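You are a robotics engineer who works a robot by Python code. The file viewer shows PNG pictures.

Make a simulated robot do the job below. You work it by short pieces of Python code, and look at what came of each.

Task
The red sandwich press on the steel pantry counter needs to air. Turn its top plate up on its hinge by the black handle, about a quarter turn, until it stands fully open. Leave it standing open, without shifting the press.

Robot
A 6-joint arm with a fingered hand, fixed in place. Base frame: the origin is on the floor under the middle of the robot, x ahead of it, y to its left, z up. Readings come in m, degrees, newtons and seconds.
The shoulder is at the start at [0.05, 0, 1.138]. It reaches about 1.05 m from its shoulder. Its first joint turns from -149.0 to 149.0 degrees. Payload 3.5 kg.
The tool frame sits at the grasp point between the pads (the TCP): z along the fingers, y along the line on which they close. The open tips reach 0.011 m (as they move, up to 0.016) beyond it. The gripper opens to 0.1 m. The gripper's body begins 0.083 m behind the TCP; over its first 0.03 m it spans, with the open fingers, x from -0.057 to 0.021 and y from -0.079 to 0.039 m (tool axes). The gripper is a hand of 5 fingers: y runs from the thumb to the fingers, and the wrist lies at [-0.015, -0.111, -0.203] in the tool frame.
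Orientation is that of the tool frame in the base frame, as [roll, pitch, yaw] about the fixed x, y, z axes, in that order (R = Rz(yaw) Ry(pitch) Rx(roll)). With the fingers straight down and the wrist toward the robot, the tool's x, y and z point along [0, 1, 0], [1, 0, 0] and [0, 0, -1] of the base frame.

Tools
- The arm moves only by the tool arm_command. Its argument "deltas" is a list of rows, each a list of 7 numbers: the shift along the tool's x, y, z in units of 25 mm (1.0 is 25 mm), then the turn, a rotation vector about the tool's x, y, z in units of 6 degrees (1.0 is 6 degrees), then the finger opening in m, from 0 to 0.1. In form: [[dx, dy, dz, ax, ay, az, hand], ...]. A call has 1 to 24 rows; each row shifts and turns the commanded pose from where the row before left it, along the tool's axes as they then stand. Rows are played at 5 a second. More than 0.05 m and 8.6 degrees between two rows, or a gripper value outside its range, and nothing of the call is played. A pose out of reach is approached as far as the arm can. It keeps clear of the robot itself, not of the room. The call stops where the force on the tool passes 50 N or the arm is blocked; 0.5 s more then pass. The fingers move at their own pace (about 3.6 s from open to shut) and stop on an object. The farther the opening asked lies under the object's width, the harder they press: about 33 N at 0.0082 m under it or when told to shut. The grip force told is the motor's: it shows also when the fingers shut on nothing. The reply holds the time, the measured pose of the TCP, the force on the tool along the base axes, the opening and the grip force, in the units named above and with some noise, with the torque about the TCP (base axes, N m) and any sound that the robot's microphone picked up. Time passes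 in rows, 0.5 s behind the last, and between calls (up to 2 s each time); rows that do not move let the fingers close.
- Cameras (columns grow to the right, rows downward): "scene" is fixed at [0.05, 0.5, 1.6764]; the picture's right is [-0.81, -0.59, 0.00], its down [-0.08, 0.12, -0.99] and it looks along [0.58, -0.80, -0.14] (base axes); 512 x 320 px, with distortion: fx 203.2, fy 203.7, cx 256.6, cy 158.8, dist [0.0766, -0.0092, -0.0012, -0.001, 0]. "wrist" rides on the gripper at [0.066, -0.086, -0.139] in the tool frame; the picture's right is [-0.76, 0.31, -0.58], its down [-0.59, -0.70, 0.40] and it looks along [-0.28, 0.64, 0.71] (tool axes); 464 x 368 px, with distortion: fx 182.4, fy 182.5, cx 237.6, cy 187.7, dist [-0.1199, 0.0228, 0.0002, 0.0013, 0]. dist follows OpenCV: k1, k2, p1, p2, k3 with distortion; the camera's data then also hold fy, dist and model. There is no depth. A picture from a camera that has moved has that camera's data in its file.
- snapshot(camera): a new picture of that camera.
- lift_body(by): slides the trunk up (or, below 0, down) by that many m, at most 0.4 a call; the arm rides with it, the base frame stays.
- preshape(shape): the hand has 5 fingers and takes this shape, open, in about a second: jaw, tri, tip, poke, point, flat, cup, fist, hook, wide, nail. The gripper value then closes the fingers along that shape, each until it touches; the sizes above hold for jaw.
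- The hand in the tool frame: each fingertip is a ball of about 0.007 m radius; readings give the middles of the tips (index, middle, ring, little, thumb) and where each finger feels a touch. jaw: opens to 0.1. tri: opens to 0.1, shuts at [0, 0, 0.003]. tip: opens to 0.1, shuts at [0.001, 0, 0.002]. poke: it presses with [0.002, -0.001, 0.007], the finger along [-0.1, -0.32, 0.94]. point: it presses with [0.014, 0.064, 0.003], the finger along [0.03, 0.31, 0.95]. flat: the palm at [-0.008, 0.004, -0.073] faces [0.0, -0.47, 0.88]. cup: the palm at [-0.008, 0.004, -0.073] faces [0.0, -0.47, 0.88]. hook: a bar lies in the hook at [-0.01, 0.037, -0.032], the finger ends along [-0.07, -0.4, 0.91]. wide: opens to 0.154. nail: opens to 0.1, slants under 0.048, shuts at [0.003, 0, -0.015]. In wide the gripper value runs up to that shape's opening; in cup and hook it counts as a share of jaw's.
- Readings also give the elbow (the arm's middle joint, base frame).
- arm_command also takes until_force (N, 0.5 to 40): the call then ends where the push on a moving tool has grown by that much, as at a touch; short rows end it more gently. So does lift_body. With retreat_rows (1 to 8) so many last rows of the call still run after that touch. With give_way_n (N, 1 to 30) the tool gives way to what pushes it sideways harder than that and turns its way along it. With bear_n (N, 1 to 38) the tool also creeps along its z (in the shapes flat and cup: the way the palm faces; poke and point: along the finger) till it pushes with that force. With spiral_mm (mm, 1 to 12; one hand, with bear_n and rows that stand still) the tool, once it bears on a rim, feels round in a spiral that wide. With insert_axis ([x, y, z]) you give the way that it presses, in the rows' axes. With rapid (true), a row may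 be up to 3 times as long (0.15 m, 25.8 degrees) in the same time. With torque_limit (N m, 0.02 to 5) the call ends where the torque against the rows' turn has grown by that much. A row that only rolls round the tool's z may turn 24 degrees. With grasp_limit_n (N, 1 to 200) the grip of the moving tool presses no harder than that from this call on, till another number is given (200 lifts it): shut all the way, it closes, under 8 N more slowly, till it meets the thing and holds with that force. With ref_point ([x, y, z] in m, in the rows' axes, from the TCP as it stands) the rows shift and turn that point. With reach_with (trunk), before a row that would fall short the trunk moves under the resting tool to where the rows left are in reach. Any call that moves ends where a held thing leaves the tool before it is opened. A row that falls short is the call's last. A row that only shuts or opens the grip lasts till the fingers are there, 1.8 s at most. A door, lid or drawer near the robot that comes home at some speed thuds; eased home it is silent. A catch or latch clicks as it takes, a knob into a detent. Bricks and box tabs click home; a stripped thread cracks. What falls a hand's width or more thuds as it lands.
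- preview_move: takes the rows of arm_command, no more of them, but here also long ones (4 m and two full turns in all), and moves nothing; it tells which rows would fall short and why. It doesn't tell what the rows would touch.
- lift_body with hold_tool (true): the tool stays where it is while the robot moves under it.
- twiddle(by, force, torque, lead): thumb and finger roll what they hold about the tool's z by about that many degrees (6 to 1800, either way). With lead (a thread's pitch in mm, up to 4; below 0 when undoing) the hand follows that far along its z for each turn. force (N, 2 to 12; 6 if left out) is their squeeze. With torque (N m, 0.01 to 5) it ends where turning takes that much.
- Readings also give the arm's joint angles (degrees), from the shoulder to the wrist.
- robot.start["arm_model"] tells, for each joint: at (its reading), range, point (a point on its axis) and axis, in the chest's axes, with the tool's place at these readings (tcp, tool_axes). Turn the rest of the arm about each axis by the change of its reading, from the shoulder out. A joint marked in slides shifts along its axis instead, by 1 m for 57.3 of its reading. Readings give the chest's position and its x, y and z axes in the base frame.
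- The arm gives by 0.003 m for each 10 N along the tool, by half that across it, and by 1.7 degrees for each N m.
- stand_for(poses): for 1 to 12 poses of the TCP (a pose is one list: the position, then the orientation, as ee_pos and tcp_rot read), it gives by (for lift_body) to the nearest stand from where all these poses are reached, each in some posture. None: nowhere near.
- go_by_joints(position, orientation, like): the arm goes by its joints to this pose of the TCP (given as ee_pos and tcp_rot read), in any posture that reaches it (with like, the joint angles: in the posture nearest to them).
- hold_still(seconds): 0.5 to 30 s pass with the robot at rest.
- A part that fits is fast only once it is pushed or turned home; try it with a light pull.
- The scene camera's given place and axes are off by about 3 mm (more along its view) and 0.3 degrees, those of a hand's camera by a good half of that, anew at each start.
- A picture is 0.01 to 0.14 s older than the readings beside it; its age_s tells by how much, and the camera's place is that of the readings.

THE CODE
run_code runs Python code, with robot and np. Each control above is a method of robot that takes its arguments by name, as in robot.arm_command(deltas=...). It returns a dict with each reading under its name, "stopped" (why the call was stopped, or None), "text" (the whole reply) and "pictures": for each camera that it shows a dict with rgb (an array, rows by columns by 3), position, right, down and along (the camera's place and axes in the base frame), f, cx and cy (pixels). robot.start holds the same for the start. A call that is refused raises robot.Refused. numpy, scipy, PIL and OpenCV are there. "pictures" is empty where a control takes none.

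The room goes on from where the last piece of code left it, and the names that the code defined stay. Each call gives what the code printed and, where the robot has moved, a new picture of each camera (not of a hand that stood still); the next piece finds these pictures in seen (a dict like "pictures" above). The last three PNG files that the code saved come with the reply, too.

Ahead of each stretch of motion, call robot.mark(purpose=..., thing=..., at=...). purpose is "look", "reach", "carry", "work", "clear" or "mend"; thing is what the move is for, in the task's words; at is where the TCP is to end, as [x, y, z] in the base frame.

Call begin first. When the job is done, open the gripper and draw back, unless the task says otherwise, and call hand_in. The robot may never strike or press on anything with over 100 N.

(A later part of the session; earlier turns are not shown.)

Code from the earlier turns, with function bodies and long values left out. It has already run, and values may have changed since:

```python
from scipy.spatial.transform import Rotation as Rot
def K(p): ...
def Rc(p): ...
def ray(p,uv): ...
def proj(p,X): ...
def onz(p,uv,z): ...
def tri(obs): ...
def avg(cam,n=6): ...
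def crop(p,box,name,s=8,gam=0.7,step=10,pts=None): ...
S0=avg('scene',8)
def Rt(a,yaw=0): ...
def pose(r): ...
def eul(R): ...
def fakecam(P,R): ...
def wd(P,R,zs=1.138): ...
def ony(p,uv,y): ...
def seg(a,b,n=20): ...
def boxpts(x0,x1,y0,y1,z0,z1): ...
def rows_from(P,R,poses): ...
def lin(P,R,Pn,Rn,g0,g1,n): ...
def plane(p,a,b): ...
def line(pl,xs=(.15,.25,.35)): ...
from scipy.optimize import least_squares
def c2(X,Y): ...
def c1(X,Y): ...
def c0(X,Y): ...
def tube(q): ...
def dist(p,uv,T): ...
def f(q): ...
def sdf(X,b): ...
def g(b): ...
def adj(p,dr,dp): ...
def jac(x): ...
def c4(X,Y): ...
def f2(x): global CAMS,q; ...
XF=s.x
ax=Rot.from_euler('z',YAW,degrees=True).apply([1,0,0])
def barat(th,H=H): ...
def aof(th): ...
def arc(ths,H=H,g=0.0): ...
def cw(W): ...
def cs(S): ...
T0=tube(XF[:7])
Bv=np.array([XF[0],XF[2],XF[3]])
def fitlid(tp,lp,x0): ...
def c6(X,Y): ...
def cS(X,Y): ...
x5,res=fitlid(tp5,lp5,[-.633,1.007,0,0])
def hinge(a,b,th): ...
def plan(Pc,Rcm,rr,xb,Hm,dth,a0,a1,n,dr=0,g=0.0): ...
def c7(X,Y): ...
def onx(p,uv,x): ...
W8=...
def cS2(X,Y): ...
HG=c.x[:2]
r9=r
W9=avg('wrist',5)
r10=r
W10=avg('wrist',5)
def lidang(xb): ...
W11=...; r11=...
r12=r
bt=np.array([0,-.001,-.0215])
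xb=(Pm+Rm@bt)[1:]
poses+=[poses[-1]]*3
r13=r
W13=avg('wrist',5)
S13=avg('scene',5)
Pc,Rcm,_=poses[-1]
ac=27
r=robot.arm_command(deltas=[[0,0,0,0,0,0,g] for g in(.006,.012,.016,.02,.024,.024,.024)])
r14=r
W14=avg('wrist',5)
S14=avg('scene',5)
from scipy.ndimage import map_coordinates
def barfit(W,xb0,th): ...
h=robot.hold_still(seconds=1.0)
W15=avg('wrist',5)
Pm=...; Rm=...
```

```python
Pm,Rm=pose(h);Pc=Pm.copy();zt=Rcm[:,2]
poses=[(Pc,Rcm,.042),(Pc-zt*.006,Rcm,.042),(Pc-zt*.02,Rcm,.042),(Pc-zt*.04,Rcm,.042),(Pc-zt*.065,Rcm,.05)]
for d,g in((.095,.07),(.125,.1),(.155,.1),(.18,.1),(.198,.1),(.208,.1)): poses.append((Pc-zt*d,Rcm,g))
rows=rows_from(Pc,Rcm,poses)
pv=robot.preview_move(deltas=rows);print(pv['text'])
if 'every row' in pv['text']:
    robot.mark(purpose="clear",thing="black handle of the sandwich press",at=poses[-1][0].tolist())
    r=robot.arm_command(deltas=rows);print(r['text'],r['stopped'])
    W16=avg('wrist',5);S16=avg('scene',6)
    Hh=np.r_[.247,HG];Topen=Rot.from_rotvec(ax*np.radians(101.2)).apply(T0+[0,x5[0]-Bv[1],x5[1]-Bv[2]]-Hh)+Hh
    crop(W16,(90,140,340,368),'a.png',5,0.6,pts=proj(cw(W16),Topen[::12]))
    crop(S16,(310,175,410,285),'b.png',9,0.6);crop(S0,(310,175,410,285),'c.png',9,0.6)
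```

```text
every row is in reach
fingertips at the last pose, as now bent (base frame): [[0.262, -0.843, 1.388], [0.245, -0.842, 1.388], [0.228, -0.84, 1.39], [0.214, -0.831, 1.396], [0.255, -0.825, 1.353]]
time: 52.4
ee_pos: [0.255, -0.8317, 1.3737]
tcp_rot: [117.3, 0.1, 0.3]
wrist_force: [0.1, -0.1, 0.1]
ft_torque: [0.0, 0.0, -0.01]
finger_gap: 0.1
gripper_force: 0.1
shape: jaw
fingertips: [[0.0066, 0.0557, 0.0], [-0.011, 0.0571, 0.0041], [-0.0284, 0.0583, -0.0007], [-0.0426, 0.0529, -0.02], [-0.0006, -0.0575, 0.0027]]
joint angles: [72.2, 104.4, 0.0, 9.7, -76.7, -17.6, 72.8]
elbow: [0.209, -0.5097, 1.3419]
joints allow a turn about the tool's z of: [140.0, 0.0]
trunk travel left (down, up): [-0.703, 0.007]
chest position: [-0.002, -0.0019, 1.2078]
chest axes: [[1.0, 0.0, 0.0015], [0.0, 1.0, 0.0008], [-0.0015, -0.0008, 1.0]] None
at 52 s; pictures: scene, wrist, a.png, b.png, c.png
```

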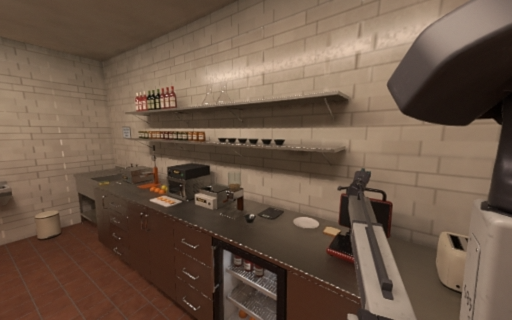

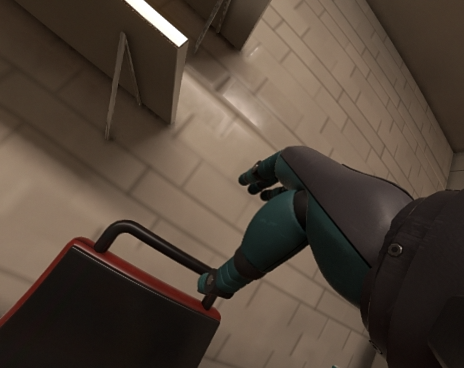

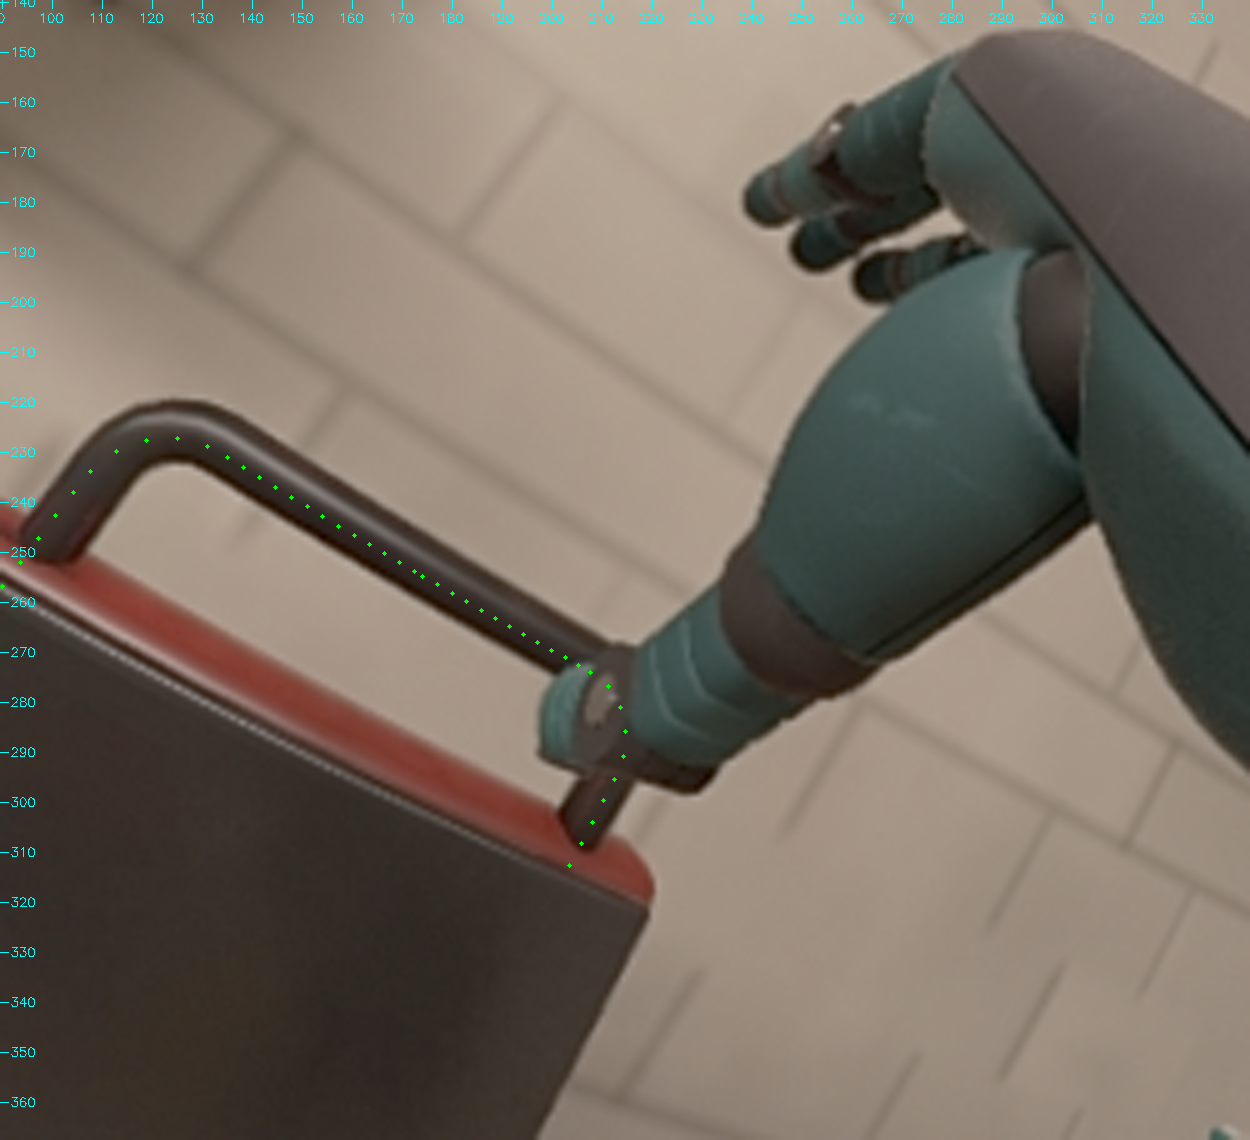

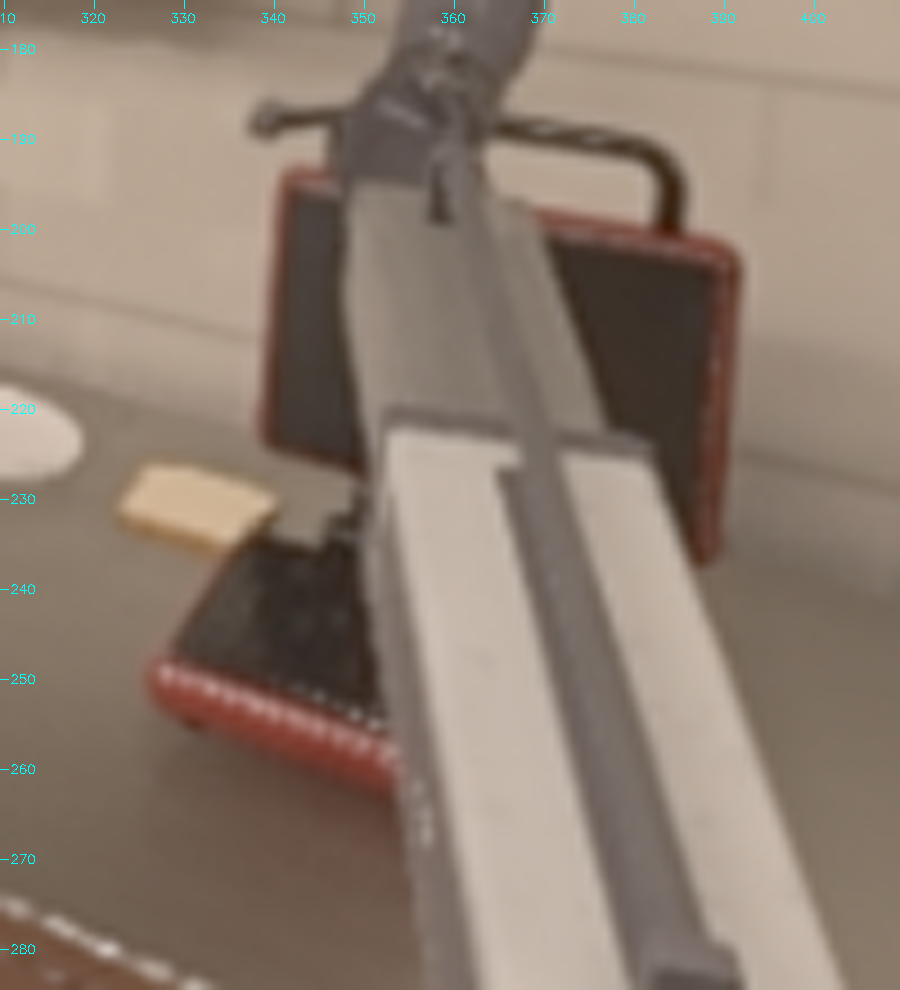

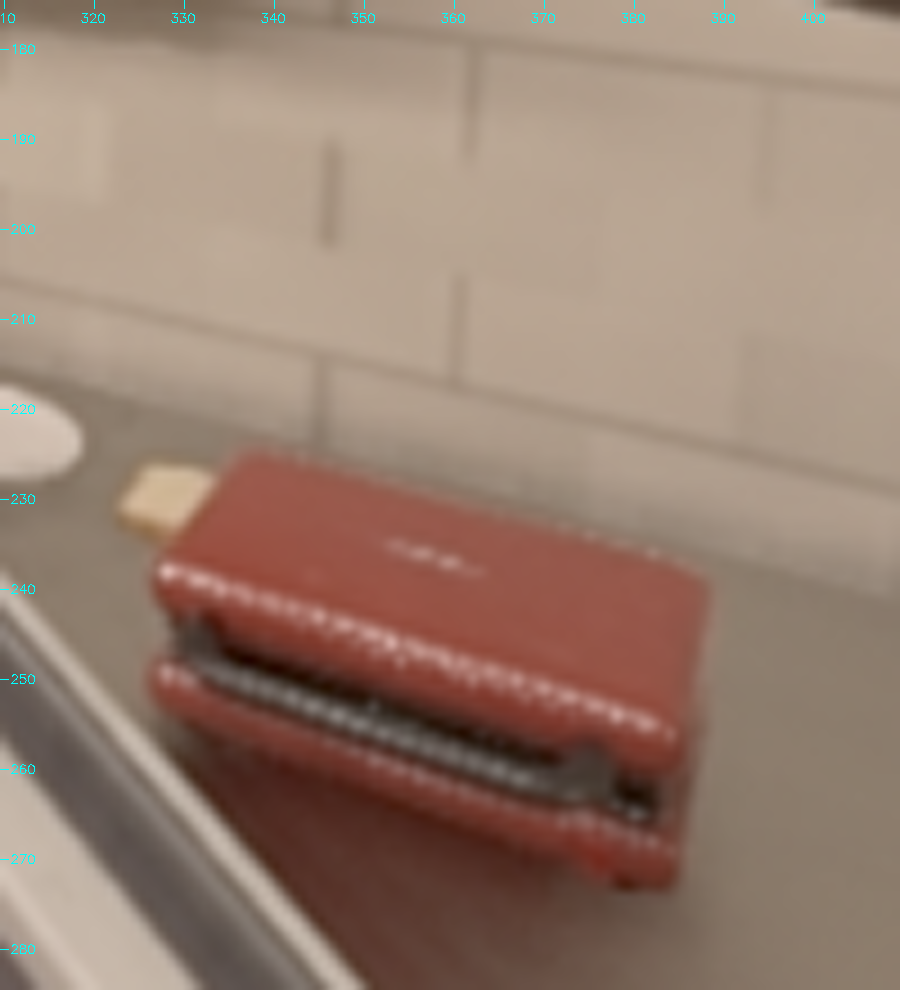

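Request:
hand_in()

```text
Handed in.
```

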